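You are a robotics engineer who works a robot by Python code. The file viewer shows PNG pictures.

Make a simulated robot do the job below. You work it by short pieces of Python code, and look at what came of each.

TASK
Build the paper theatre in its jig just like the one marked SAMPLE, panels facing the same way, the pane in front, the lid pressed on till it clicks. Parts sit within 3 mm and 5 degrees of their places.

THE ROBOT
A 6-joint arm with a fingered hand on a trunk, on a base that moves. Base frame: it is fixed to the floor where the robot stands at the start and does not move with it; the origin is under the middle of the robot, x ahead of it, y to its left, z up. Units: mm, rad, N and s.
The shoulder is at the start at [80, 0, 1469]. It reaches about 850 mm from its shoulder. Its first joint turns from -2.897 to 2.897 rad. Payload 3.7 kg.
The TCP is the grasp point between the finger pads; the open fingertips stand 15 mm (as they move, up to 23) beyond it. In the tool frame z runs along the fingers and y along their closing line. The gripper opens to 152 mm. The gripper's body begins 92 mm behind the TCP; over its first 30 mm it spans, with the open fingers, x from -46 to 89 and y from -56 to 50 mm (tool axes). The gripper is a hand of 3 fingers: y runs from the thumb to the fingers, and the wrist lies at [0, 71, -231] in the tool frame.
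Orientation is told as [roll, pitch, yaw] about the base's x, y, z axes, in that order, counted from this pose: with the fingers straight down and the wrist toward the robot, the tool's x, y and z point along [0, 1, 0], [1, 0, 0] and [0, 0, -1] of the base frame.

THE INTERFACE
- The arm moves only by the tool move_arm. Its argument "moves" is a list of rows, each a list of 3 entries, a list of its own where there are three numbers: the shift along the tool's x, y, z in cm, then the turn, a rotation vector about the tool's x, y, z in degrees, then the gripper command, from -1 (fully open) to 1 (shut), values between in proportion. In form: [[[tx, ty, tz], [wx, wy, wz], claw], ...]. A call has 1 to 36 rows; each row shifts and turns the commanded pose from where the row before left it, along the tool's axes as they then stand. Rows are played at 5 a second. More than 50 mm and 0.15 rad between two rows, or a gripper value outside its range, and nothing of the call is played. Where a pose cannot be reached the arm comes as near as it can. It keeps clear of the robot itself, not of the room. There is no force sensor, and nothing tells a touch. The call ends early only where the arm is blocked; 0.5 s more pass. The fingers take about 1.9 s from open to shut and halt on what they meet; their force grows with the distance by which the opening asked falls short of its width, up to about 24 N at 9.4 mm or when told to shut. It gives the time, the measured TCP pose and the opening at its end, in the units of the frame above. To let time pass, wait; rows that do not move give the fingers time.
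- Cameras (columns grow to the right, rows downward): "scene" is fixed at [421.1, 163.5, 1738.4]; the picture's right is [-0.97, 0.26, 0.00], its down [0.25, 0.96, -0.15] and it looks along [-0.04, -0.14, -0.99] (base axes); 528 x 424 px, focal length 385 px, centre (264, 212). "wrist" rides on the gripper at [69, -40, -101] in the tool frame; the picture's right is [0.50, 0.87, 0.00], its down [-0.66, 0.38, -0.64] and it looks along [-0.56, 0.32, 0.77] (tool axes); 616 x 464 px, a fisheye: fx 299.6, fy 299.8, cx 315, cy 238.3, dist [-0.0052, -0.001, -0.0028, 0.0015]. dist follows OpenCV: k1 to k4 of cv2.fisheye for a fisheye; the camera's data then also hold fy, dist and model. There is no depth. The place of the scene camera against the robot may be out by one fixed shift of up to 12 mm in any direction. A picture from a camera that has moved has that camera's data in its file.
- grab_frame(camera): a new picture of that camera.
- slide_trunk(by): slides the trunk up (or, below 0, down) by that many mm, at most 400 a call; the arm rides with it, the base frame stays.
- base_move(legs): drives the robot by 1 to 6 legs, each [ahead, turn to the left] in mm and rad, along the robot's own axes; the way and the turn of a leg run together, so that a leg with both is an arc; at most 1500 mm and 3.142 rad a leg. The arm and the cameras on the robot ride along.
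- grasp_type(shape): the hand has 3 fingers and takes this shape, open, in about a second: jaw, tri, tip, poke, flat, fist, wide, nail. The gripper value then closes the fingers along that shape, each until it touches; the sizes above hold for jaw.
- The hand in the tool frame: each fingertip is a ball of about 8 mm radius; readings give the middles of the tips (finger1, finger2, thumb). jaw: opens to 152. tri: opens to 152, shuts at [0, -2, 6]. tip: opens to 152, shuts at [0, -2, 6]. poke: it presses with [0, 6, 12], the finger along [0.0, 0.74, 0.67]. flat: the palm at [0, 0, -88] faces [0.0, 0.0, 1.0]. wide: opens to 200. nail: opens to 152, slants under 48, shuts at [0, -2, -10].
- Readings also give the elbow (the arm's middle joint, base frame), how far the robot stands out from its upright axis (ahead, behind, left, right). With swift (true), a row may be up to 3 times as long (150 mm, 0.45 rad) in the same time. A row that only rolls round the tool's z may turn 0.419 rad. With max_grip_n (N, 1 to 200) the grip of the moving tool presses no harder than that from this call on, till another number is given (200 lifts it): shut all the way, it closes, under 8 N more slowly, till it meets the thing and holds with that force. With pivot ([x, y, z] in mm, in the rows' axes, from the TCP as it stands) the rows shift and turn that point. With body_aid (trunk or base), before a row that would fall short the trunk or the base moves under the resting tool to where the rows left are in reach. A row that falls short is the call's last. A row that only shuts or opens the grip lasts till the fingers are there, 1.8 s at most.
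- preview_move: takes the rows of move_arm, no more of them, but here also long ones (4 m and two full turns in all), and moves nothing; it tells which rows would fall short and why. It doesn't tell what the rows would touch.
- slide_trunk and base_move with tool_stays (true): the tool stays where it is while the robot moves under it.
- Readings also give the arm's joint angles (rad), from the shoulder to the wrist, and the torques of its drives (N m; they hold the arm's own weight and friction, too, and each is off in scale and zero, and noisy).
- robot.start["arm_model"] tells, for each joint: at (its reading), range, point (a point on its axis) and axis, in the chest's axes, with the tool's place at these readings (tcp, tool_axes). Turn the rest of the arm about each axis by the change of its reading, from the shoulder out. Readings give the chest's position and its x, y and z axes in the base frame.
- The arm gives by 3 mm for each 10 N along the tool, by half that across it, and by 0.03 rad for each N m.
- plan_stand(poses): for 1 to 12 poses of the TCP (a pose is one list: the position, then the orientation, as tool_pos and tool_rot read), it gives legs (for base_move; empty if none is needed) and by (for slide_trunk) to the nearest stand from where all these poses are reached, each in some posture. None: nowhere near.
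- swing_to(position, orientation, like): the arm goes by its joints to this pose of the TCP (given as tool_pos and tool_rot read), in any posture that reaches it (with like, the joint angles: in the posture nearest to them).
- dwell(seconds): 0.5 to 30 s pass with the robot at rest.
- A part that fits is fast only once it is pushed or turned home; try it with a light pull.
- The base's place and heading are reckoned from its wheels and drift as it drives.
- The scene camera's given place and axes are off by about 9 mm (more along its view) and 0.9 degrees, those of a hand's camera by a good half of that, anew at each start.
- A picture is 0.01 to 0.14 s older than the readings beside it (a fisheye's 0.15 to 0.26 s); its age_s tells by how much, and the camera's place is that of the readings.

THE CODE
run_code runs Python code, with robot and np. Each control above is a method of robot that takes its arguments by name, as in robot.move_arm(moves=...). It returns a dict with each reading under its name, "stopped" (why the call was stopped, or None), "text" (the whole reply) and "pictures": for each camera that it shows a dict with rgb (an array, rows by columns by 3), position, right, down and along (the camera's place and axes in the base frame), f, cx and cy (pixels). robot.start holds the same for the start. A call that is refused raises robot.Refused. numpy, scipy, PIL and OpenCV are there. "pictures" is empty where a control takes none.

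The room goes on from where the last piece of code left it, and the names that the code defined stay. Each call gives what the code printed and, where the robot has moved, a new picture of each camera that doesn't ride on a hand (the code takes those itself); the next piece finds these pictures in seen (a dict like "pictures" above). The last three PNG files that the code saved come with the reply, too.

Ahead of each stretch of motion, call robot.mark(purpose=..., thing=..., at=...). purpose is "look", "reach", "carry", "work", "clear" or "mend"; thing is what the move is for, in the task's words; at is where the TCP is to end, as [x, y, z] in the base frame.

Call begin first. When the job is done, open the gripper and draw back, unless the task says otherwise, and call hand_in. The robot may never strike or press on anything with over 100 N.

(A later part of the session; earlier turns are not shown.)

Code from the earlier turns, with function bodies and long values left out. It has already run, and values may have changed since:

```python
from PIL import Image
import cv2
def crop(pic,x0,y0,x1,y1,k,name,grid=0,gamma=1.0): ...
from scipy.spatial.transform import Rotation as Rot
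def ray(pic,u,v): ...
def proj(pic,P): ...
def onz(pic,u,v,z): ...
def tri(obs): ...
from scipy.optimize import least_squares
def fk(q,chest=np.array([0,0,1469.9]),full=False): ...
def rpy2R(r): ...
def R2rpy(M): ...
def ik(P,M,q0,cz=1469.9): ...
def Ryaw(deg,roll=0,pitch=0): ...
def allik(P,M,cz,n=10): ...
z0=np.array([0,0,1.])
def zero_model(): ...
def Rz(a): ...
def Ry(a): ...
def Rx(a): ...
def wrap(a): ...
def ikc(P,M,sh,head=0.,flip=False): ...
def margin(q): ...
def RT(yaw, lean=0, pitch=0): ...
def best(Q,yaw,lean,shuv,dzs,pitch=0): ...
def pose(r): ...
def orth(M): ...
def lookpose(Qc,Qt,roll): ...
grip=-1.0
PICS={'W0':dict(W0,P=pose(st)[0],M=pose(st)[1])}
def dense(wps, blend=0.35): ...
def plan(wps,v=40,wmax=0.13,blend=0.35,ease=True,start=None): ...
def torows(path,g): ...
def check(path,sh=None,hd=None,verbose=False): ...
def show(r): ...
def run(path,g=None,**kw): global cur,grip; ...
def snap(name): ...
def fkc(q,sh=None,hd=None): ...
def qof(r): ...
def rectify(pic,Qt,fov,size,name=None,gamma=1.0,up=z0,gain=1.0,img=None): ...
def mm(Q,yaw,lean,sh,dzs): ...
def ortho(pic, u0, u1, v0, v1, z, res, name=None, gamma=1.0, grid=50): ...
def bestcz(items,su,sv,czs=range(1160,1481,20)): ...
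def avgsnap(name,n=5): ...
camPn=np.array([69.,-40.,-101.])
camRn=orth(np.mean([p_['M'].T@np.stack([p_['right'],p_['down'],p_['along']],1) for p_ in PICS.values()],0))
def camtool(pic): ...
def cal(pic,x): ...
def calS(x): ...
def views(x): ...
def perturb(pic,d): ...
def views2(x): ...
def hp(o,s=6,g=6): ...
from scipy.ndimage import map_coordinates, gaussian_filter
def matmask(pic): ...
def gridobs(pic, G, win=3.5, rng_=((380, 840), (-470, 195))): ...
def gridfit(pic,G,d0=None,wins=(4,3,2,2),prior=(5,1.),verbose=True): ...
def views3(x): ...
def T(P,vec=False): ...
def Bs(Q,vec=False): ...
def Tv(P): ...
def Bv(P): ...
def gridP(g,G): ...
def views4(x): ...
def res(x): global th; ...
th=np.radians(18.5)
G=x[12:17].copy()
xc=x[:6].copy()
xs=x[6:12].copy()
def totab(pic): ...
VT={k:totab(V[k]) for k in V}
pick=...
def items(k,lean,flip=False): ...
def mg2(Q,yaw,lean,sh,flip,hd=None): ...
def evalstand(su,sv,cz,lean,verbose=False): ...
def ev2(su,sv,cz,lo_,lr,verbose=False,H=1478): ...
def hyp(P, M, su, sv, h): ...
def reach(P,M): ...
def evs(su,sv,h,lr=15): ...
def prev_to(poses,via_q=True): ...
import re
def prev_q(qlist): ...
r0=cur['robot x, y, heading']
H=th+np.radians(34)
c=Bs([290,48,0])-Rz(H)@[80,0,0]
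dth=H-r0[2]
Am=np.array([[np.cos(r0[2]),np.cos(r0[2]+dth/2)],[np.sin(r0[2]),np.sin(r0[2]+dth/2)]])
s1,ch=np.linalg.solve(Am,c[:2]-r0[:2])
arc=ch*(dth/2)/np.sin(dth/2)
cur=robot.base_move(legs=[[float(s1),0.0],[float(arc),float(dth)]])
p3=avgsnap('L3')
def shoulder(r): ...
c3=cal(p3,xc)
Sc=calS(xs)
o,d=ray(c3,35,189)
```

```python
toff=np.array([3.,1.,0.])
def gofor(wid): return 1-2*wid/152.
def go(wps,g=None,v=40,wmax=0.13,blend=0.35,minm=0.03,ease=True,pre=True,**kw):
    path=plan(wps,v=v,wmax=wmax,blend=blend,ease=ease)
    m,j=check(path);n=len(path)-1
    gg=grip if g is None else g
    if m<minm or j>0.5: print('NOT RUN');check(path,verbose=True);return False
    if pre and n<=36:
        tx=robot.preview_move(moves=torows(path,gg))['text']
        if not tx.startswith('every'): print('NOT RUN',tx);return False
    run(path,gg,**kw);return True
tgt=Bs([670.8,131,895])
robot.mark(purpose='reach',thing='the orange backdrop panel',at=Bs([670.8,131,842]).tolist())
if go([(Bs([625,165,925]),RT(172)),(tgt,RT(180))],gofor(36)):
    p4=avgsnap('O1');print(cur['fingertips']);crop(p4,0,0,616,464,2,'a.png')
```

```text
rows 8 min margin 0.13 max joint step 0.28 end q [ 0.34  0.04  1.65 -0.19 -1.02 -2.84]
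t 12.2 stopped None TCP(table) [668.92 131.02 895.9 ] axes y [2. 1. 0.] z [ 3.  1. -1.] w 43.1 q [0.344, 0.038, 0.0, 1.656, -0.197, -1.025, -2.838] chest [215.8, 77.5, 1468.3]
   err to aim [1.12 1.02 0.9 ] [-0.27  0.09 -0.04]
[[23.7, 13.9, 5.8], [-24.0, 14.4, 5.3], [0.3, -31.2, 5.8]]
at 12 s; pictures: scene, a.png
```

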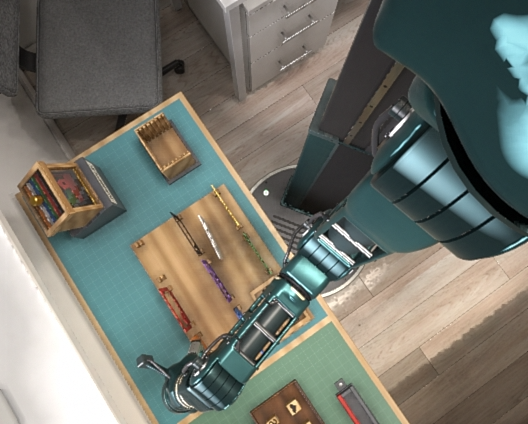

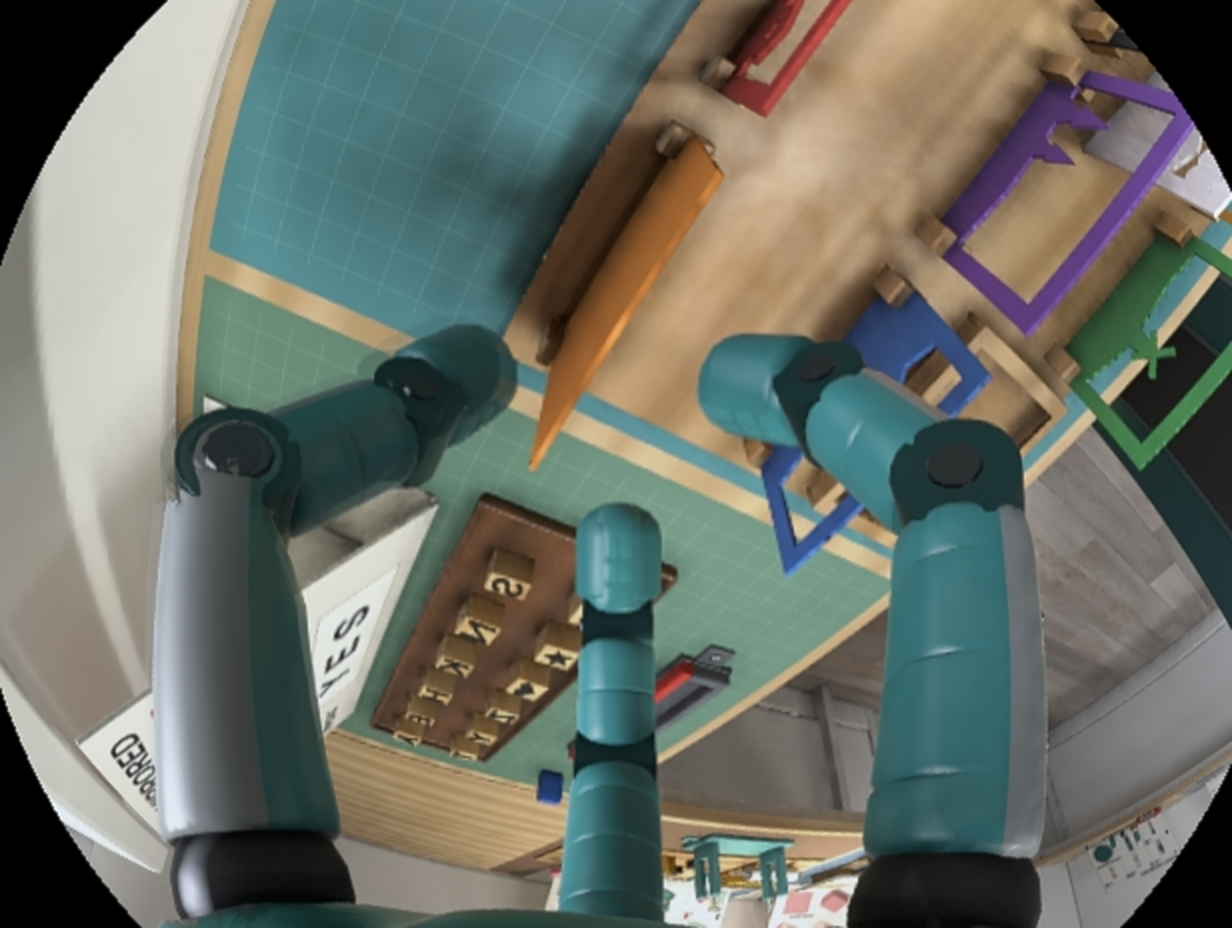

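```python
def show(r):
    P,M=pose(r);print('t',r['time_s'],'stopped',r['stopped'],'TCP',T(P),'y',np.round(Tv(M[:,1]),3).tolist(),'z',np.round(Tv(M[:,2]),3).tolist(),'w',r['width'],'q',r['joint angles'],'chest',r['chest position'][2])
def run(path,g=None,**kw):
    global cur,grip
    if g is None: g=grip
    rows=torows(path,g)
    for i in range(0,len(rows),36):
        cur=robot.move_arm(moves=rows[i:i+36],**kw)
        if cur['stopped']: break
    grip=rows[-1][2];show(cur)
    print('   err to aim',Tv(pose(cur)[0]-path[-1][0]),Tv(np.degrees(Rot.from_matrix(pose(cur)[1]@path[-1][1].T).as_rotvec())),'tips',cur['fingertips'])
    return cur
def overlay(pic,box,k,name,lines=(),pts=(),balls=(),gamma=1.0,grid=10):
    x0,y0,x1,y1=box;crop(pic,x0,y0,x1,y1,k,name,grid,gamma);c=np.array(Image.open(name))
    f=lambda uv:np.round(((uv-[x0,y0]+0.5)*k-0.5)*16).astype(np.int32)
    for L,col in lines:
        L=np.array(L,float);Q=np.concatenate([np.linspace(a,b,12) for a,b in zip(L[:-1],L[1:])])
        cv2.polylines(c,[f(proj(pic,Q))],False,col,1,cv2.LINE_AA,4)
    for Pp,col in pts:
        for uv in proj(pic,Pp): cv2.circle(c,tuple(f(uv).tolist()),40,col,1,cv2.LINE_AA,4)
    for Pp,rad,col in balls:
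        a=Pp-pic['position'];d=np.linalg.norm(a);a=a/d;e1=np.cross(a,z0);e1/=np.linalg.norm(e1);e2=np.cross(a,e1);t=np.linspace(0,2*np.pi,50)[:,None]
        cv2.polylines(c,[f(proj(pic,Pp+rad*(e1*np.cos(t)+e2*np.sin(t))))],False,col,1,cv2.LINE_AA,4)
    Image.fromarray(c).save(name)
p4=avgsnap('O1')
d4,_=gridfit(cal(p4,xc),G)
c4=perturb(cal(p4,xc),d4)
def rect(u,v,z=839.5,w=118,h=93,ang=0):
    e=np.array([-np.sin(np.radians(ang)),np.cos(np.radians(ang)),0]);c=np.array([u,v,z]);return Bs(np.array([c-e*w/2,c+e*w/2,c+e*w/2-[0,0,h],c-e*w/2-[0,0,h],c-e*w/2]))
overlay(c4,(240,20,420,250),6,'a.png',lines=[(rect(*pick[k]),(255,255,255)) for k in ('orange','red')])
Pq,Mq=camtool(p4);print(cur['fingertips'])
overlay(cal(p4,xc),(170,140,440,330),5,'b.png',balls=[(Pq+Mq@t,8,(255,255,0)) for t in np.array(cur['fingertips'])],gamma=0.8)
```

```text
grid n 73 med|r| 0.09 shift [ 3.03 -2.17  0.63] rot [2.87 1.31 0.09] sd [1.23 1.2  0.82 0.28 0.25 0.08]
[[23.7, 13.9, 5.8], [-24.0, 14.4, 5.3], [0.3, -31.2, 5.8]]
at 12 s; pictures: a.png, b.png
```

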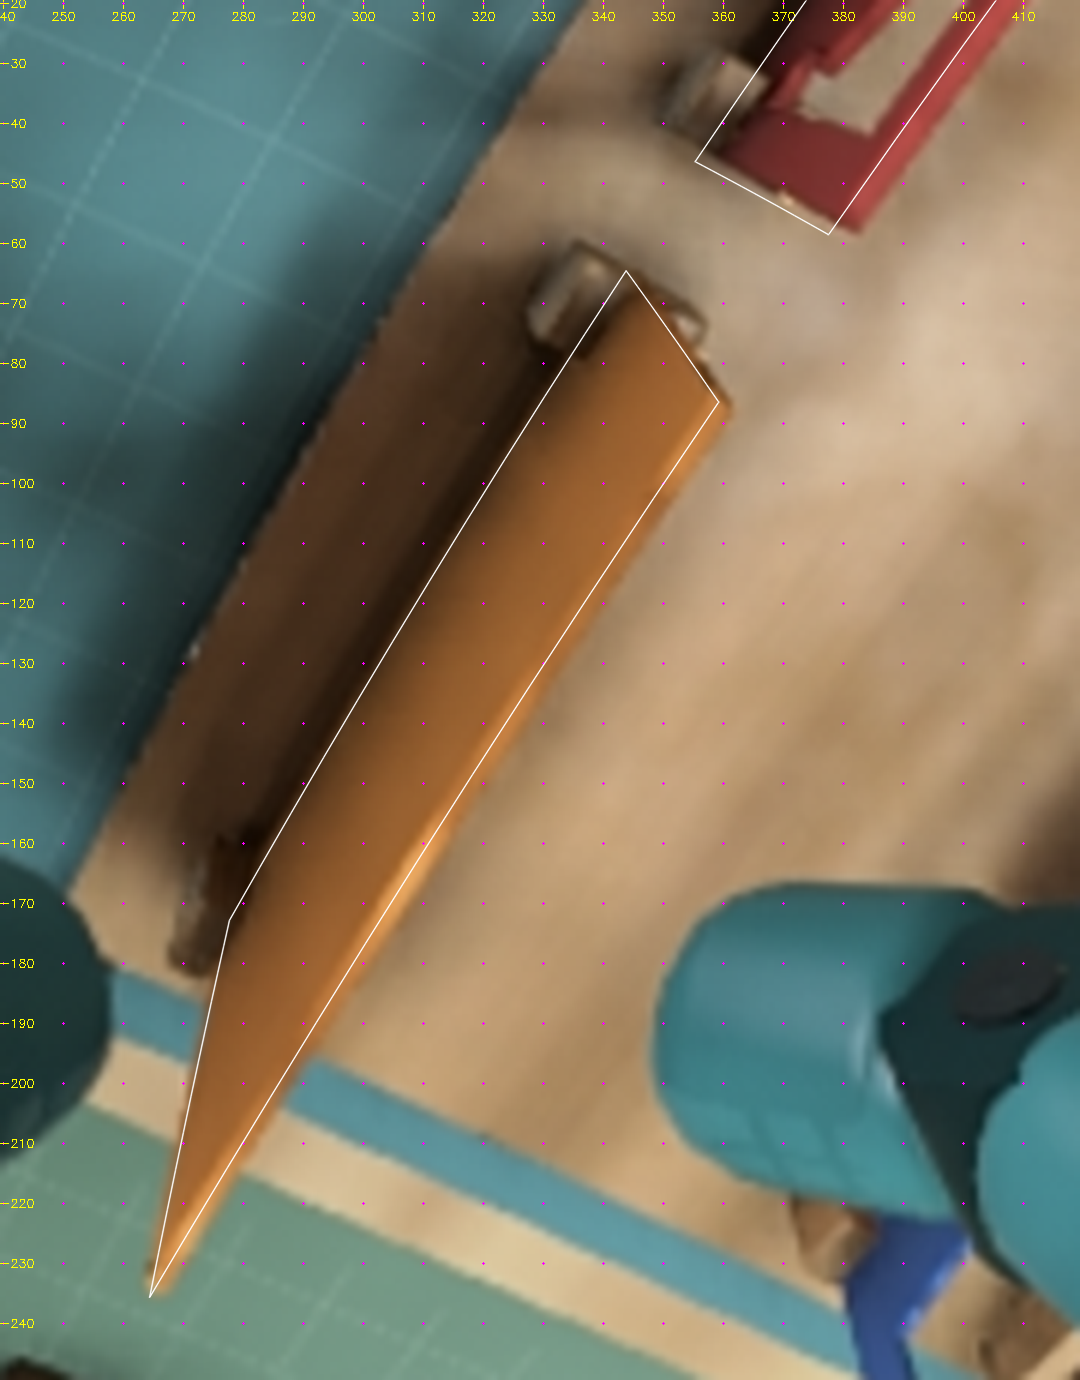

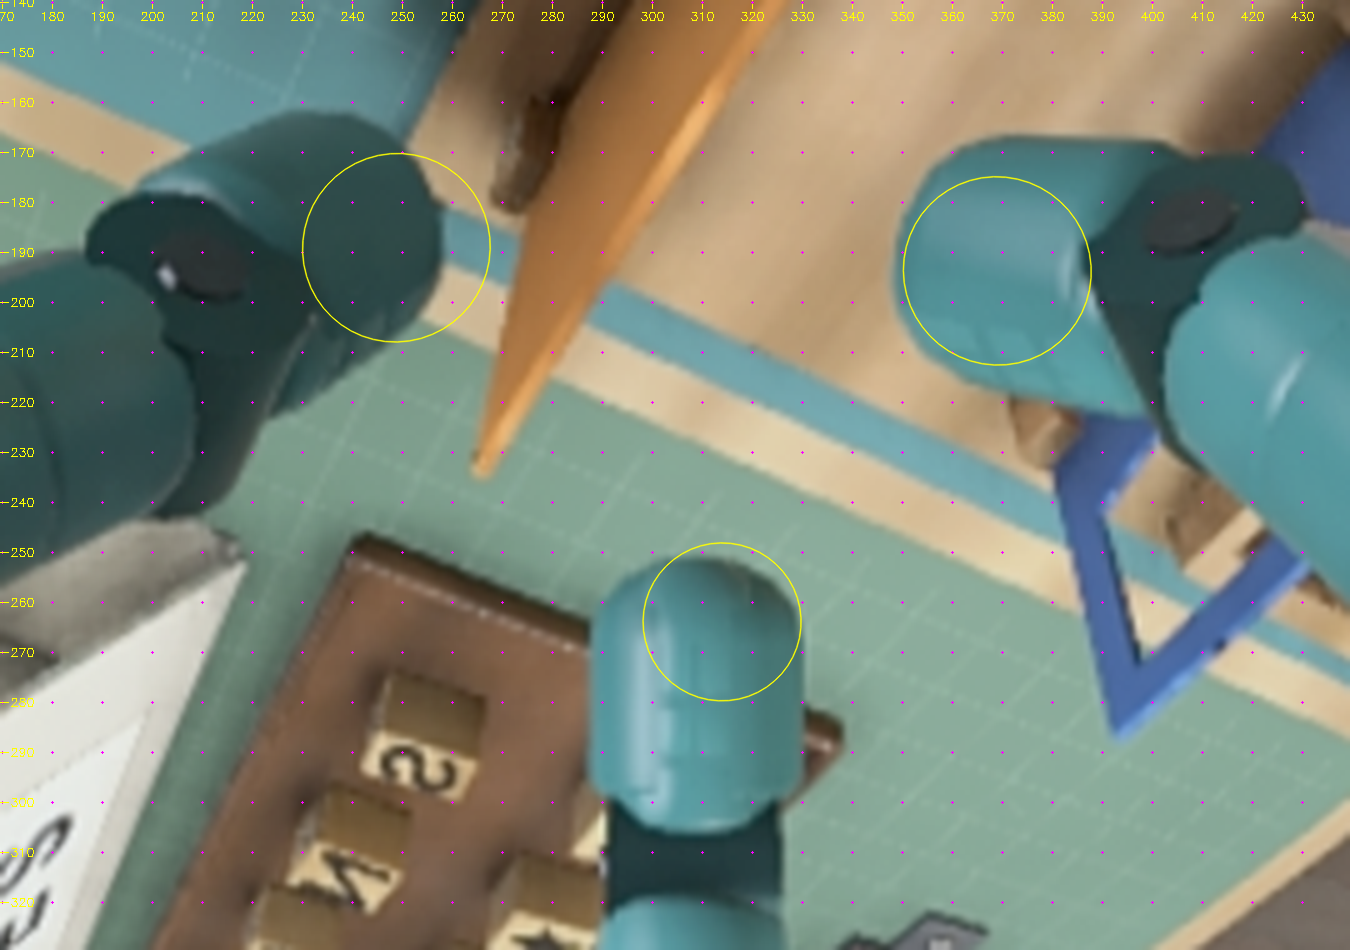

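```python
def gridfit(pic,G,d0=None,wins=(4,3,2,2),prior=(5,1.),verbose=True):
    d=np.zeros(6) if d0 is None else np.array(d0,float)
    for win in wins:
        g,m,n=gridobs(perturb(pic,d),G,win);Pw=gridP(g,G)
        f=lambda x:np.r_[((proj(perturb(pic,x),Pw)-m)*n).sum(1)/0.25,x[:3]/prior[0],x[3:]/prior[1]]
        so=least_squares(f,d,loss='cauchy');d=so.x
    r=so.fun[:-6]*0.25;sd=np.sqrt(np.diag(np.linalg.inv(so.jac.T@so.jac)))
    if verbose: print('grid n',len(g),'med|r| %.2f'%np.median(np.abs(r)),'shift',Tv(d[:3]),'rot',Tv(d[3:]),'sd',sd)
    return d,(g,m,n)
print(robot.preview_move(moves=[[[0,0,0],[0,0,0],grip]])['text'])
Pq,Mq=camtool(p4);print(Pq,pose(cur)[0])
# views in table frame
VT['O1']=totab(c4)
def tobase(pic): return dict(pic,position=Bs(pic['position']),right=Bv(pic['right']),down=Bv(pic['down']),along=Bv(pic['along']))
KK=['W0','L1','L2','O1'];GO={k:gridfit(tobase(VT[k]),G,wins=(2,2))[1] for k in KK}
def resI(x):
    r=[]
    for i,k in enumerate(KK):
        pc=perturb(tobase(VT[k]),x[5+6*i:11+6*i]);pc=dict(pc,f=pc['f']+x[0],fy=pc['fy']+x[0],cx=pc['cx']+x[1],cy=pc['cy']+x[2],dist=pc['dist']+[x[3]/100,0,0,0])
        g,m,n=GO[k];r.append(((proj(pc,gridP(g,G+[0,0,0,0,x[4]]))-m)*n).sum(1)/0.15)
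    return np.concatenate(r+[x[:4]/20])
sI=least_squares(resI,np.zeros(5+6*len(KK)),loss='cauchy');print(sI.x[:5],np.sqrt(np.diag(np.linalg.inv(sI.jac.T@sI.jac)))[:5],sI.cost)
im=PICS['L2']['rgb'].astype(float).sum(2)
ed=[]
for a in np.linspace(0,2*np.pi,360):
    rr=np.arange(280,380,0.25);xs_=308+rr*np.cos(a);ys_=232+rr*np.sin(a);ok=(xs_>1)&(xs_<614)&(ys_>1)&(ys_<462)
    if ok.sum()<20: continue
    pr=map_coordinates(im,[ys_[ok],xs_[ok]],order=1)
    if pr[-8:].max()<25 and pr.max()>150:
        i=np.where(pr>25)[0][-1];lv=pr[max(0,i-14)]
        if lv>120: i=np.where(pr>lv/2)[0][-1];ed.append((xs_[ok][i],ys_[ok][i]))
ed=np.array(ed);print(len(ed),least_squares(lambda x:np.hypot(ed[:,0]-x[0],ed[:,1]-x[1])-x[2],[308,232,330],loss='cauchy').x)
```

```text
every row is in reach
fingertips at the last pose, as now bent (base frame): [[587.0, 314.0, 891.0], [575.0, 350.0, 891.0], [620.0, 345.0, 890.0]]
[589.88 333.71 897.31] [589.8 335.4 895.9]
grid n 57 med|r| 0.06 shift [ 0.15 -0.07 -0.18] rot [-0.02  0.02 -0.01] sd [0.73 0.77 1.41 0.15 0.19 0.1 ]
grid n 182 med|r| 0.12 shift [-0.04  0.03 -0.1 ] rot [ 0.   -0.01 -0.01] sd [0.44 0.36 0.31 0.05 0.08 0.04]
grid n 173 med|r| 0.16 shift [-0.04 -0.17  0.18] rot [0.03 0.   0.01] sd [0.2  0.68 0.49 0.09 0.06 0.04]
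grid n 73 med|r| 0.08 shift [ 0.07 -0.12 -0.03] rot [0.02 0.01 0.01] sd [1.21 1.17 0.8  0.27 0.25 0.08]
[-1.22  1.04  0.46  0.15  0.04] [1.07 0.85 0.85 0.16 0.04] 171.98295755572883
68 [314.95 238.38 332.41]
at 12 s; pictures: scene
```

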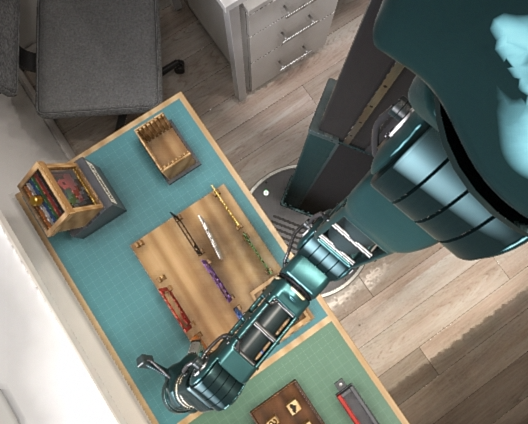

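```python
cur=robot.dwell(seconds=0.5);show(cur);print(cur['fingertips'])
p4=avgsnap('O1');Pq,Mq=camtool(p4)
overlay(p4,(60,100,560,470),3,'b.png',balls=[(Pq+Mq@t,8,(255,255,0)) for t in np.array(cur['fingertips'])],gamma=0.7)
pp=PICS['L3'];Pq,Mq=camtool(pp)
overlay(pp,(40,100,580,470),3,'a.png',balls=[(Pq+Mq@t,8,(255,255,0)) for t in pp['tips']],gamma=0.7)
```

```text
t 12.9 stopped None TCP [669.81 130.52 895.6 ] y [-1.0, 0.003, 0.001] z [-0.001, -0.004, -1.0] w 36.9 q [0.34, 0.037, 0.0, 1.66, -0.202, -1.025, -2.833] chest 1468.3
[[20.5, 12.8, 6.0], [-20.9, 12.4, 5.4], [0.0, -26.3, 7.1]]
at 13 s; pictures: scene, b.png, a.png
```

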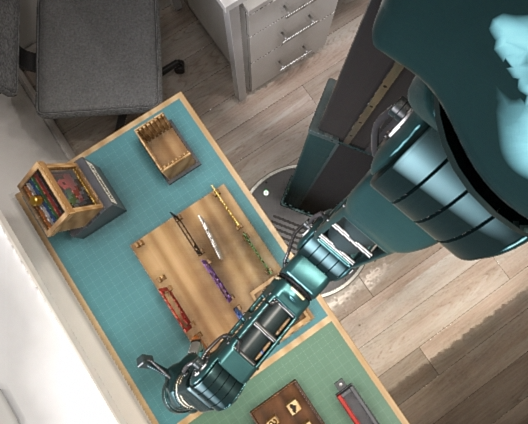

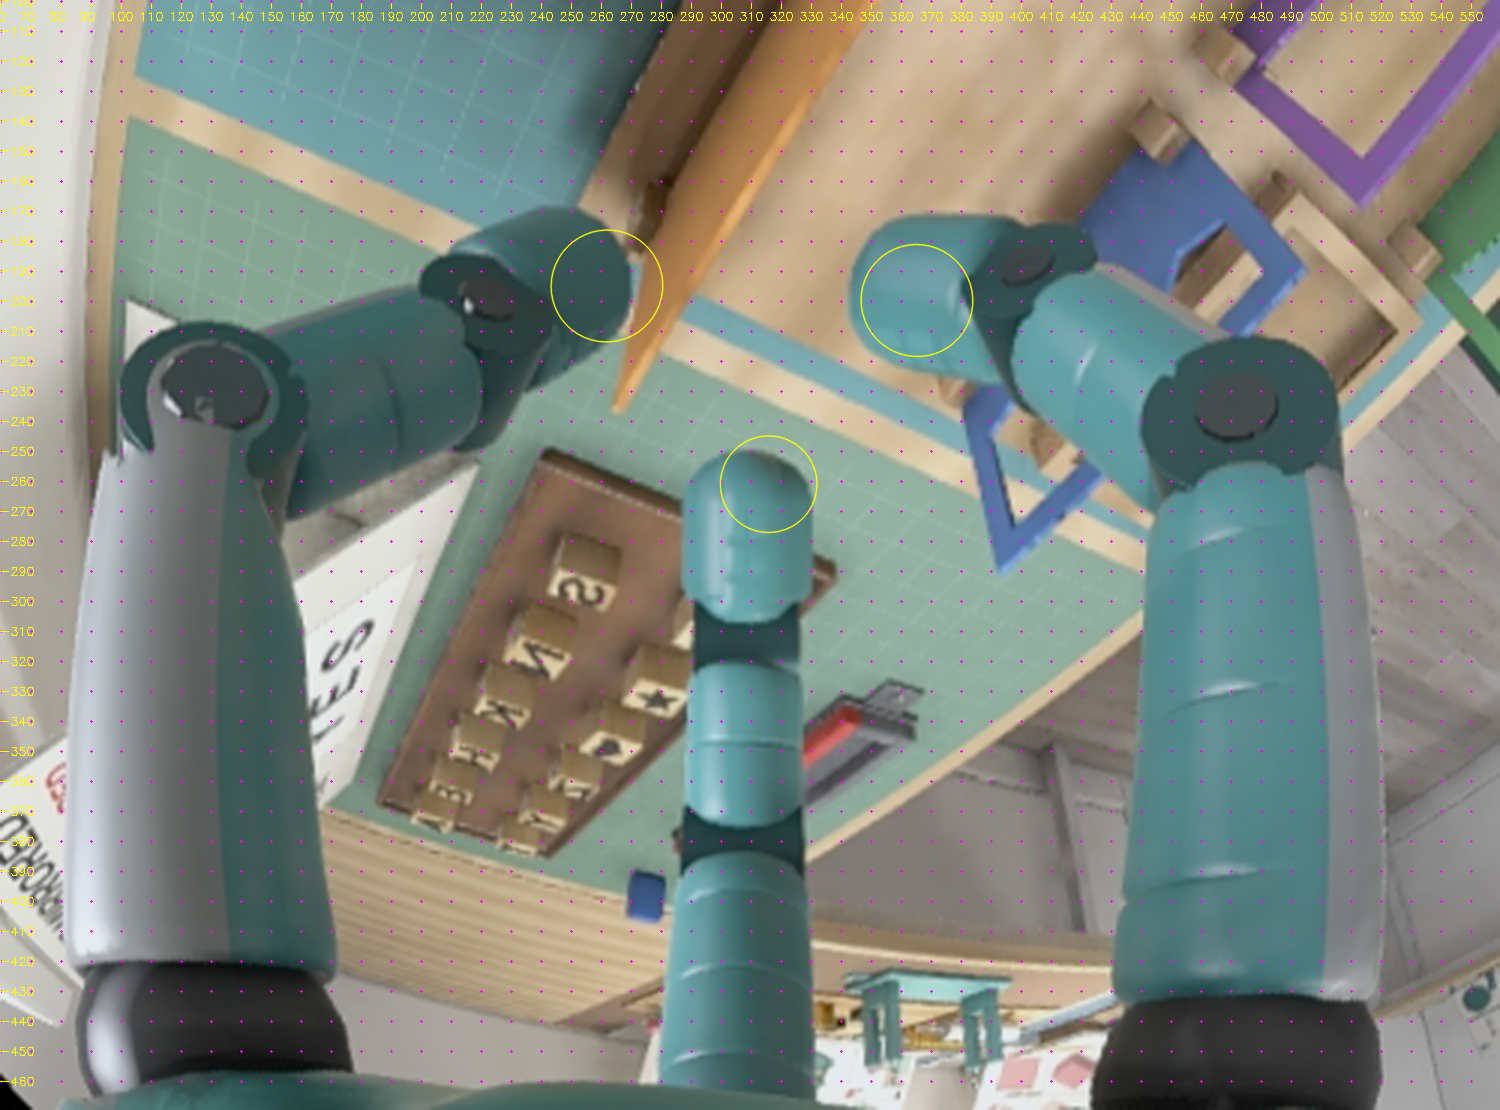

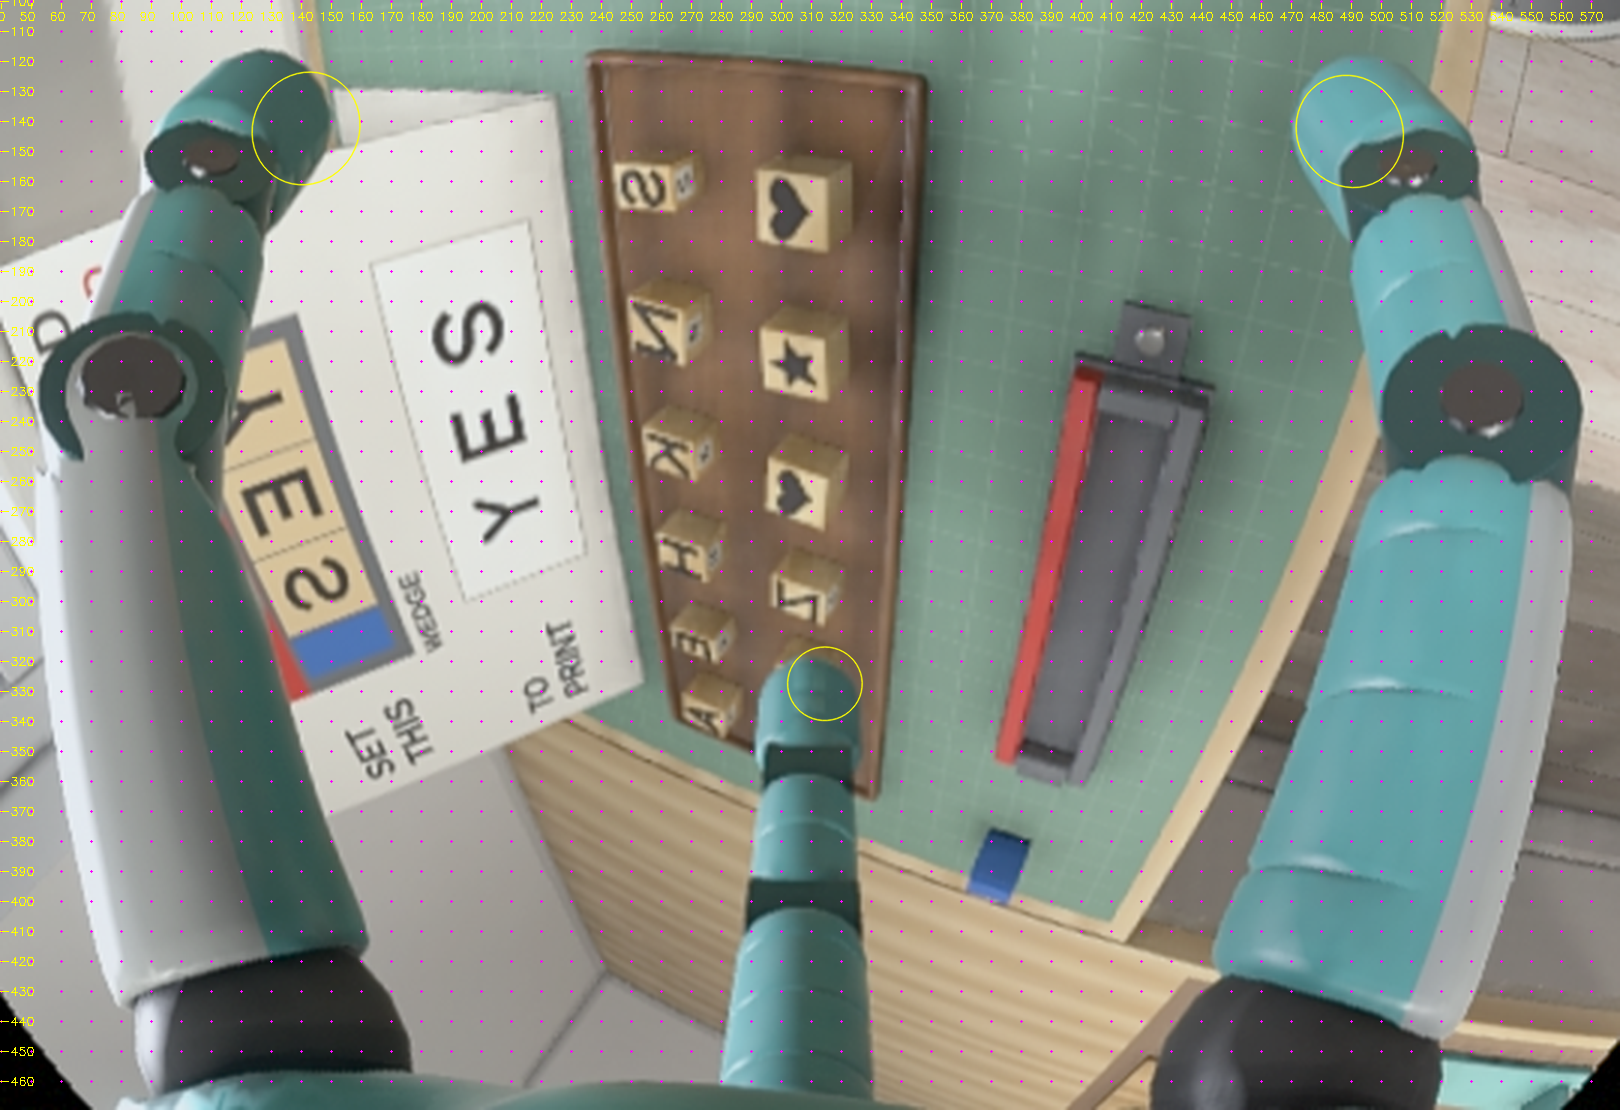

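```python
xf=np.array([1.45,2.5,0,-0.2,0,-0.3])
def truetool(cp):
    C=orth(np.stack([cp['right'],cp['down'],cp['along']],1));M=C@Rot.from_rotvec(np.radians(xf[3:])).as_matrix().T@camRn.T
    return cp['position']-M@(camPn+xf[:3]),M
def boxcorn(p):
    # p: u,v,ztop,yaw,pitch,roll,w,h,t (table frame); pitch>0: bottom toward -u ... roll about u
    R_=Rz(np.radians(p[3]))@Ry(np.radians(p[4]))@Rx(np.radians(p[5]))
    L=np.array([[a*p[8]/2,b*p[6]/2,-c*p[7]] for a in(-1,1) for b in(-1,1) for c in(0,1)])
    return Bs(L@R_.T+p[:3])
EDG=[(i,j) for i in range(8) for j in range(i+1,8) if (i^j) in (1,2,4)]
def siledges(C,o):
    cen=C.mean(0);out=[]
    for i,j in EDG:
        fs=[]
        for b in (1,2,4):
            if b==(i^j): continue
            fc=C[[k for k in range(8) if (k&b)==(i&b)]].mean(0);fs.append((fc-cen)@(o-fc)>0)
        if fs[0]!=fs[1]: out.append((i,j))
    return out
def colorok(name,c):
    r,g,b=c[...,0]+1,c[...,1]+1,c[...,2]+1
    return {'orange':(r>1.4*g)&(g>1.5*b),'red':(r>1.7*g)&(b>0.7*g),'green':(g>1.3*r)&(g>1.2*b),'blue':(b>1.3*g)&(b>1.5*r),
      'black':(np.maximum(r,b)<85)&(np.abs(r-b)<0.22*r+3)&(np.abs(r-g)<0.2*r+3),'white':(np.abs(r/b-1.05)<0.17)&(np.abs(g/b-1.03)<0.13)&(r>70),'pane':(g>1.9*b)&(r<1.6*g),'purple':(b>1.3*g)&(r>1.15*g)}[name]
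def edgeobs(pic,C,name,win,step=3.0,inn=1.8):
    im=gaussian_filter(pic['rgb'].astype(float),(0.4,0.4,0));cen=proj(pic,C.mean(0))[0];ob=[]
    offs=np.arange(-win-3,win+3.01,0.25)
    for i,j in siledges(C,pic['position']):
        Lp=np.linalg.norm(np.diff(proj(pic,C[[i,j]]),axis=0))
        if Lp<8: continue
        for t in np.linspace(0,1,int(Lp/step)+2)[1:-1]:
            X=C[i]+(C[j]-C[i])*t;c=proj(pic,X)[0];d=proj(pic,X+(C[j]-C[i])*1e-3)[0]-c;d/=np.linalg.norm(d);n=np.array([-d[1],d[0]])
            if n@(c-proj(pic,X+(C.mean(0)-X)*0.01)[0])<0: n=-n
            S=c+n*offs[:,None]
            if S.min()<2 or S[:,0].max()>613 or S[:,1].max()>461: continue
            pr=np.mean([np.stack([map_coordinates(im[...,ch],[S[:,1]+a*d[1],S[:,0]+a*d[0]],order=1) for ch in range(3)],1) for a in(-1,0,1)],0)
            gr=np.linalg.norm(pr[6:]-pr[:-6],axis=1);o=offs[3:-3];best=None;ki=int(inn*4)
            for k in range(9,len(o)-9):
                if gr[k]>=gr[k-1] and gr[k]>gr[k+1] and gr[k]>9:
                    ci,co=pr[k+3-ki],pr[k+3+8]
                    fing=(co[1]>1.35*co[0]) and (0.9<co[2]/co[1]<1.12) and co[1]<100 and name!='black'
                    if colorok(name,ci) and not colorok(name,co) and (best is None or abs(o[k])<abs(best)):
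                        best=o[k]+0.25*0.5*(gr[k-1]-gr[k+1])/(gr[k-1]-2*gr[k]+gr[k+1])
            if best is not None: ob.append((i,j,t,*(c+n*best),*n))
    return np.array(ob).reshape(-1,7)
def edgeres(pic,C,ob):
    i,j=ob[:,0].astype(int),ob[:,1].astype(int);X=C[i]+(C[j]-C[i])*ob[:,2:3]
    return ((proj(pic,X)-ob[:,3:5])*ob[:,5:7]).sum(1)
def fitpanel(pics,p0,sig,name,wins=(6,4,2.5,2),verbose=True,inn=1.8):
    p0=np.array(p0,float);p=p0.copy();sig=np.array(sig,float)
    for win in wins:
        obs=[edgeobs(pc,boxcorn(p),name,win,inn=inn) for pc in pics]
        def f(x):
            r=np.concatenate([edgeres(pc,boxcorn(x),ob) for pc,ob in zip(pics,obs)])/(0.3*win)
            return np.r_[np.sign(r)*np.sqrt(np.log1p(r*r))*0.7,(x-p0)/sig]
        so=least_squares(f,p,x_scale=np.minimum(sig,1));p=so.x
    if verbose:
        print(name,'fit',p,'sd',np.sqrt(np.diag(np.linalg.inv(so.jac.T@so.jac))))
        for pc,ob in zip(pics,obs):
            r=edgeres(pc,boxcorn(p),ob);print('  ',{(int(a),int(b)):(int(((ob[:,0]==a)&(ob[:,1]==b)).sum()),round(float(np.median(r[(ob[:,0]==a)&(ob[:,1]==b)])),2)) for a,b in set(map(tuple,ob[:,:2]))},'med %.2f'%np.median(np.abs(r)))
    return p,obs
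def boxlines(p,pic,col=(255,255,255)):
    C=boxcorn(p);return [(C[[i,j]],col) for i,j in siledges(C,pic['position'])]
d4,_=gridfit(cal(p4,xf),G);c4=perturb(cal(p4,xf),d4);VT['O1']=totab(c4)
Pt,Mt=truetool(c4);print('true TCP',T(Pt),'reading',T(camtool(p4)[0]))
for k in ('orange','red','blue','green','black','white','pane'):
    pcs=[tobase(VT[n]) for n in ('L2','O1','L1','W0') if n in ('L2','O1') or (n=='W0' and k in('green','pane')) or (n=='L1' and k in ('red','black','white'))]
    p,obs=fitpanel(pcs,[*pick[k],839.5,-6.9 if k=='white' else 0,0,0,118,93,3],[4,4,2,2,2,0.3,3,2,1],k,wins=(4,3,2))
    if k=='orange': po=p
overlay(c4,(240,40,400,250),6,'a.png',lines=boxlines(po,c4))
```

```text
grid n 70 med|r| 0.07 shift [ 0.23 -3.29  0.87] rot [ 0.29  0.11 -0.24] sd [1.16 1.18 0.79 0.28 0.23 0.07]
true TCP [668.68 126.91 898.47] reading [668.35 129.54 897.18]
orange fit [669.93 130.35 836.7   -0.09  -0.32  -0.17 117.31  92.64   2.7 ] sd [0.19 0.28 0.52 0.14 0.41 0.25 0.58 1.8  0.47]
   {(2, 3): (13, -0.02), (4, 5): (4, 0.06), (4, 6): (8, 0.11), (1, 3): (2, 1.73)} med 0.07
   {(0, 1): (9, -0.01), (6, 7): (16, 0.02), (0, 2): (54, -0.01), (5, 7): (3, -0.43)} med 0.25
red fit [669.48  -6.18 838.29  -0.02  -0.23  -0.08 116.89  91.15   1.76] sd [0.37 0.24 0.38 0.42 0.36 0.21 0.38 1.02 0.7 ]
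   {(0, 1): (14, 0.02), (4, 6): (29, -0.05), (2, 3): (13, 0.08)} med 0.08
   {(2, 3): (8, -0.1), (0, 2): (19, 0.0), (5, 7): (15, 0.04)} med 0.12
   {(2, 3): (14, 0.14), (4, 6): (12, 0.26), (1, 3): (9, 0.07)} med 0.15
blue fit [553.96 130.34 839.73  -0.15   0.23  -0.11 117.42  91.92   2.19] sd [0.18 0.23 0.38 0.18 0.21 0.17 0.51 0.91 0.79]
   {(2, 3): (15, -0.19), (4, 5): (15, 0.2), (4, 6): (28, -0.09), (1, 3): (17, 0.11)} med 0.16
   {(0, 1): (17, -0.11), (6, 7): (18, 0.1), (0, 2): (26, 0.06), (5, 7): (10, -0.08)} med 0.11
green fit [436.64  -5.89 839.9    0.06  -0.16   0.02 116.24  91.33   2.62] sd [0.2  0.16 0.22 0.19 0.18 0.16 0.29 0.46 0.51]
   {(0, 1): (14, -0.1), (2, 3): (14, -0.11), (1, 3): (30, 0.23), (4, 6): (45, -0.04)} med 0.13
   {(2, 3): (17, 0.17), (0, 2): (18, -0.1), (4, 5): (6, -1.33), (5, 7): (23, 0.11)} med 0.15
   {(0, 1): (13, 0.11), (4, 6): (7, 0.24), (1, 3): (41, -0.08)} med 0.10
black fit [ 553.13 -142.44  838.72   -0.21   -0.75   -0.11  116.75   91.88    2.2 ] sd [0.54 0.33 0.53 0.27 0.65 0.23 0.68 1.21 0.78]
   {(0, 1): (15, 0.04), (6, 7): (8, -0.04), (4, 6): (33, -0.14), (1, 3): (9, 0.31)} med 0.18
   {(2, 3): (7, 0.12)} med 0.12
   {(2, 3): (13, 0.08), (4, 5): (9, -0.2), (4, 6): (17, 0.15), (1, 3): (20, -0.14)} med 0.18
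white fit [ 510.71 -100.85  838.8    -7.38    0.98    0.01  118.15   89.62    1.14] sd [0.41 0.23 0.39 0.22 0.32 0.19 0.42 0.73 0.56]
   {(0, 1): (20, 0.02), (2, 3): (20, -0.03), (1, 3): (31, 0.03), (4, 6): (39, 0.04)} med 0.17
   {(2, 3): (18, 0.3), (5, 7): (10, 0.0)} med 0.29
   {(4, 5): (23, 0.14), (1, 3): (10, 0.04)} med 0.25
pane fit [ 436.99 -142.11  839.15    0.1    -0.35   -0.06  116.98   91.46    2.77] sd [0.7  0.59 1.11 0.31 0.47 0.27 1.   1.09 0.78]
   {(0, 1): (3, 1.94), (6, 7): (14, 0.06), (4, 6): (24, -0.04), (1, 3): (27, -0.04)} med 0.12
numpy/_core/fromnumeric.py:3860: RuntimeWarning: Mean of empty slice.
  return _methods._mean(a, axis=axis, dtype=dtype,
numpy/_core/_methods.py:144: RuntimeWarning: invalid value encountered in scalar divide
  ret = ret.dtype.type(ret / rcount)
   {} med nan
   {(0, 1): (21, -0.05), (6, 7): (1, -0.26), (4, 6): (1, 1.47), (1, 3): (31, 0.04)} med 0.10
at 13 s; pictures: a.png
```

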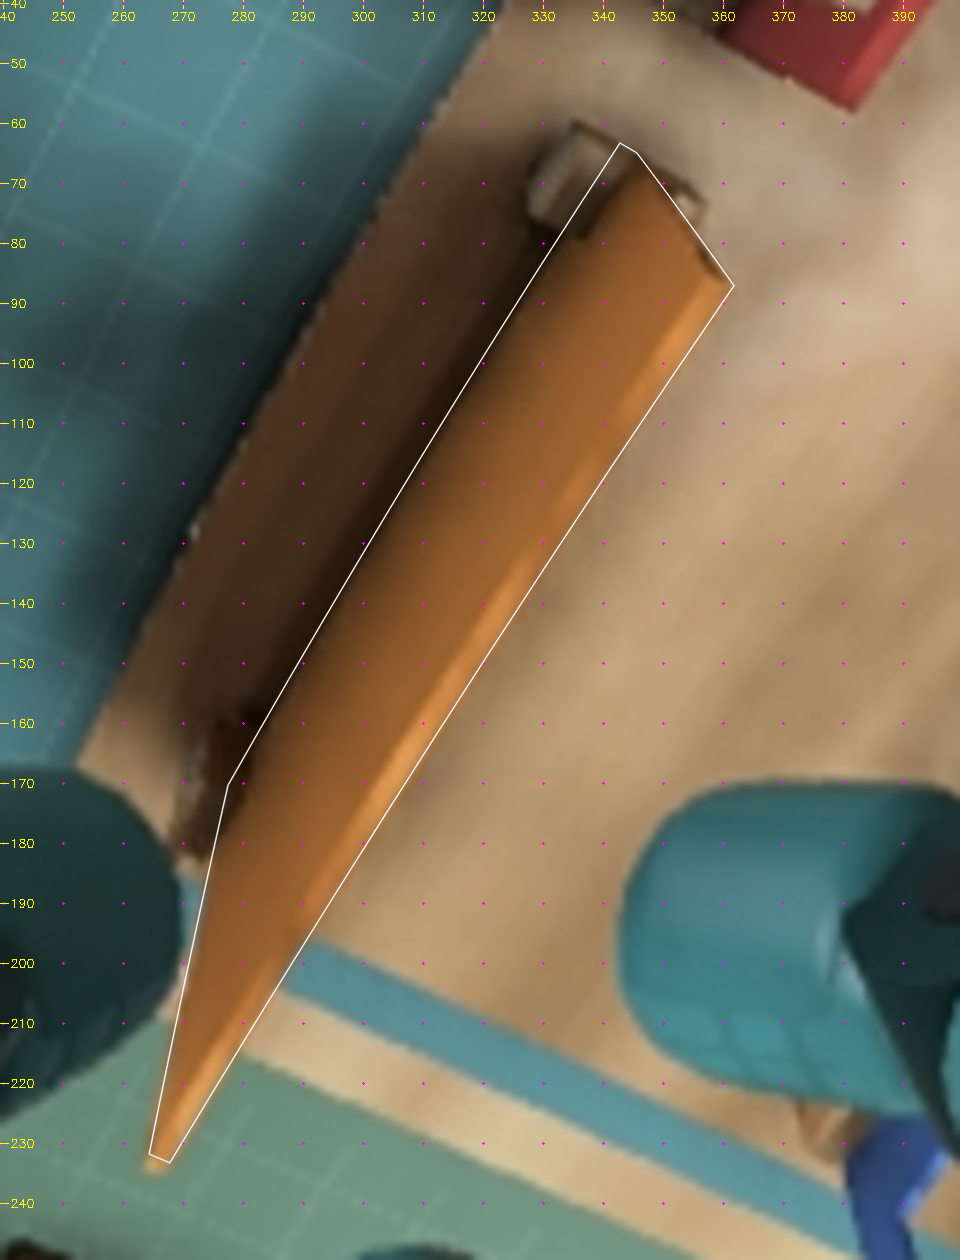

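```python
PW,PH,PTK,ZT=117.0,91.5,2.5,839.0
def rel(dq,rot=(0,0,0),pivot=None,base=None):
    # pose after a shift dq (table axes) and a turn rot (deg, table axes) about pivot (base point) from the present reading
    P,M=base or pose(cur);R_=Rot.from_rotvec(np.radians(Bv(rot))).as_matrix()
    pv=P if pivot is None else pivot
    return pv+R_@(P-pv)+Bv(dq),R_@M
def still(g,n=1,**kw):
    global cur,grip
    cur=robot.move_arm(moves=[[[0,0,0],[0,0,0],float(g)]]*n,**kw);grip=g;show(cur);print('   tips',cur['fingertips'])
go([rel([-2.5,3.5,-60.5])],v=22)
robot.mark(purpose='reach',thing='the orange backdrop panel (pinch its top edge)',at=pose(cur)[0].tolist())
still(1.0,1,max_grip_n=12)
p5=avgsnap('O2');crop(p5,0,0,616,464,2,'a.png')
```

```text
rows 4 min margin 0.17 max joint step 0.09 end q [ 0.33  0.06  1.4  -0.25 -0.8  -2.75]
t 14.1 stopped None TCP [667.89 136.12 834.7 ] y [-1.0, 0.003, 0.001] z [-0.001, -0.006, -1.0] w 36.2 q [0.328, 0.059, 0.0, 1.396, -0.255, -0.794, -2.749] chest 1468.3
   err to aim [ 0.58  2.1  -0.4 ] [-0.11  0.    0.  ] tips [[23.7, 13.1, 6.8], [-23.3, 12.7, 5.9], [0.0, -25.0, 6.0]]
t 15.6 stopped None TCP [667.54 136.02 835.  ] y [-1.0, 0.003, 0.001] z [-0.001, -0.004, -1.0] w 2.6 q [0.328, 0.058, 0.0, 1.4, -0.253, -0.794, -2.749] chest 1468.3
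   tips [[10.2, 6.2, 6.2], [-9.0, 4.9, 7.0], [-0.2, -11.5, 7.3]]
at 16 s; pictures: scene, a.png
```

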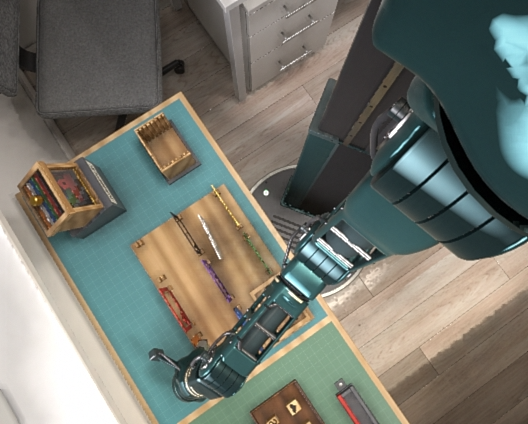

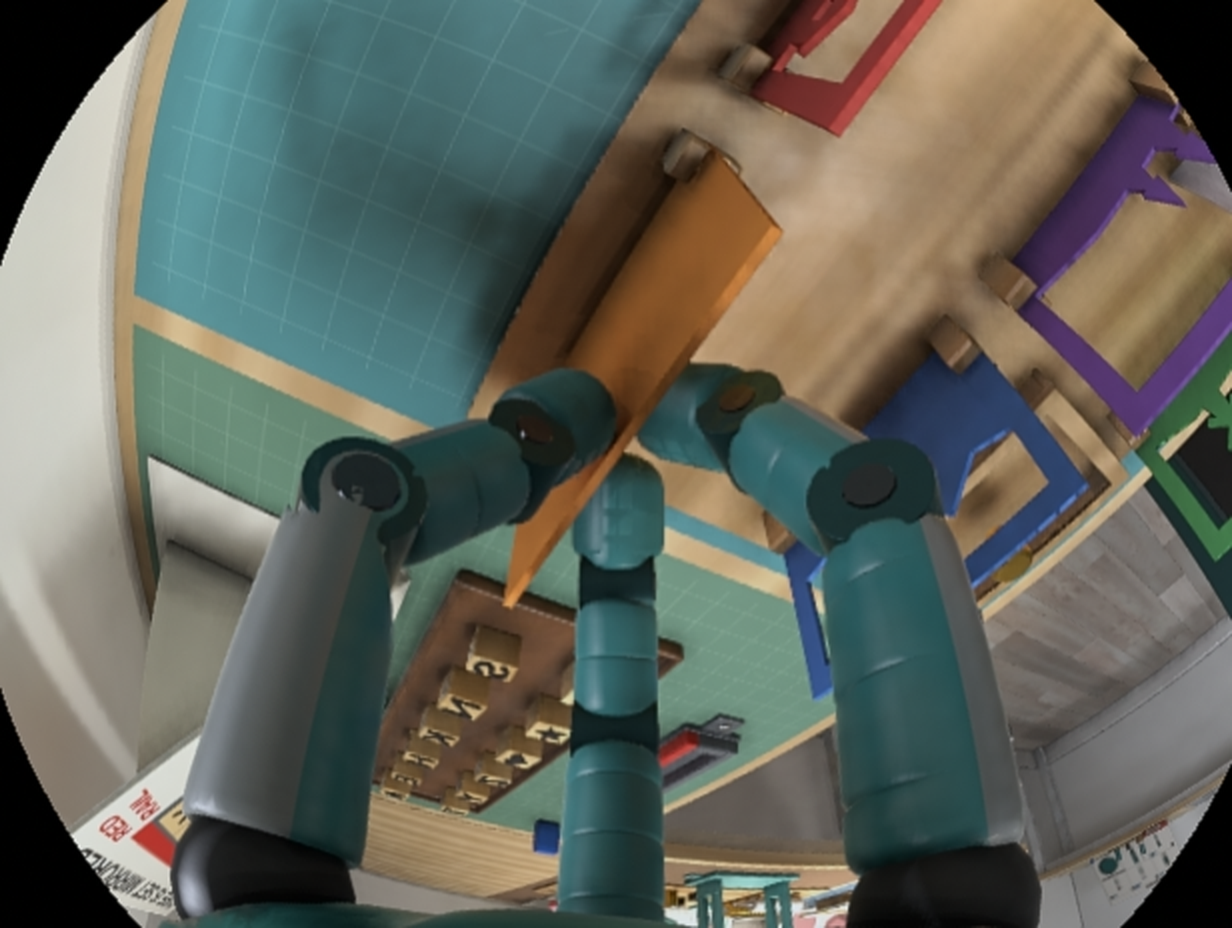

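```python
def locate(name,d0=None,prior=(4,0.6),n=4):
    p_=avgsnap(name,n);d,_=gridfit(cal(p_,xf),G,d0=d0,prior=prior);c=perturb(cal(p_,xf),d);VT[name]=totab(c)
    Pt,Mt=truetool(c);print('true TCP',T(Pt),'cam-reading',T(camtool(p_)[0]),'y',Tv(Mt[:,1]).round(3).tolist(),'z',Tv(Mt[:,2]).round(3).tolist());return c,d
def pframe(p): return Bs(p[:3]),Rz(th)@Rz(np.radians(p[3]))@Ry(np.radians(p[4]))@Rx(np.radians(p[5]))
def pparam(P,R_,dims=None):
    e=Rot.from_matrix(Rz(-th)@R_).as_euler('ZYX',degrees=True);return np.r_[T(P),e,dims if dims is not None else (PW,PH,PTK)]
def inhand(p,c):
    Pt,Mt=truetool(c);P,R_=pframe(p);return Mt.T@(P-Pt),Mt.T@R_
def fromhand(ih,c):
    Pt,Mt=truetool(c);return pparam(Pt+Mt@ih[0],Mt@ih[1])
SIGH=[4,4,3,4,4,3,0.05,0.05,0.05]
c5,d5=locate('O2')
p,obs=fitpanel([c5],[669.9,130.4,ZT,0,0,0,PW,PH,PTK],SIGH,'orange')
ih=inhand(p,c5);print(ih[0],ih[1].round(3).tolist())
overlay(c5,(230,50,420,320),5,'a.png',lines=boxlines(p,c5),balls=[(truetool(c5)[0]+truetool(c5)[1]@t,8,(255,255,0)) for t in np.array(cur['fingertips'])])
```

```text
grid n 45 med|r| 0.06 shift [-1.14 -4.87 -0.03] rot [ 0.53 -0.   -0.26] sd [0.67 0.6  0.56 0.18 0.19 0.05]
true TCP [666.43 129.93 835.88] cam-reading [667.25 133.7  835.26] y [-1.0, 0.007, -0.0] z [0.0, 0.006, -1.0]
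orange fit [668.71 130.82 839.44  -0.07   0.4   -0.3  117.    91.5    2.5 ] sd [0.29 0.26 0.8  0.14 0.27 0.33 0.05 0.05 0.05]
   {(0, 1): (15, -0.06), (6, 7): (10, -0.06), (0, 2): (72, 0.0), (5, 7): (2, 0.08)} med 0.10
[-0.93 -2.28 -3.55] [[-0.006, -1.0, -0.011], [-1.0, 0.006, -0.007], [0.007, 0.011, -1.0]]
at 16 s; pictures: a.png
```

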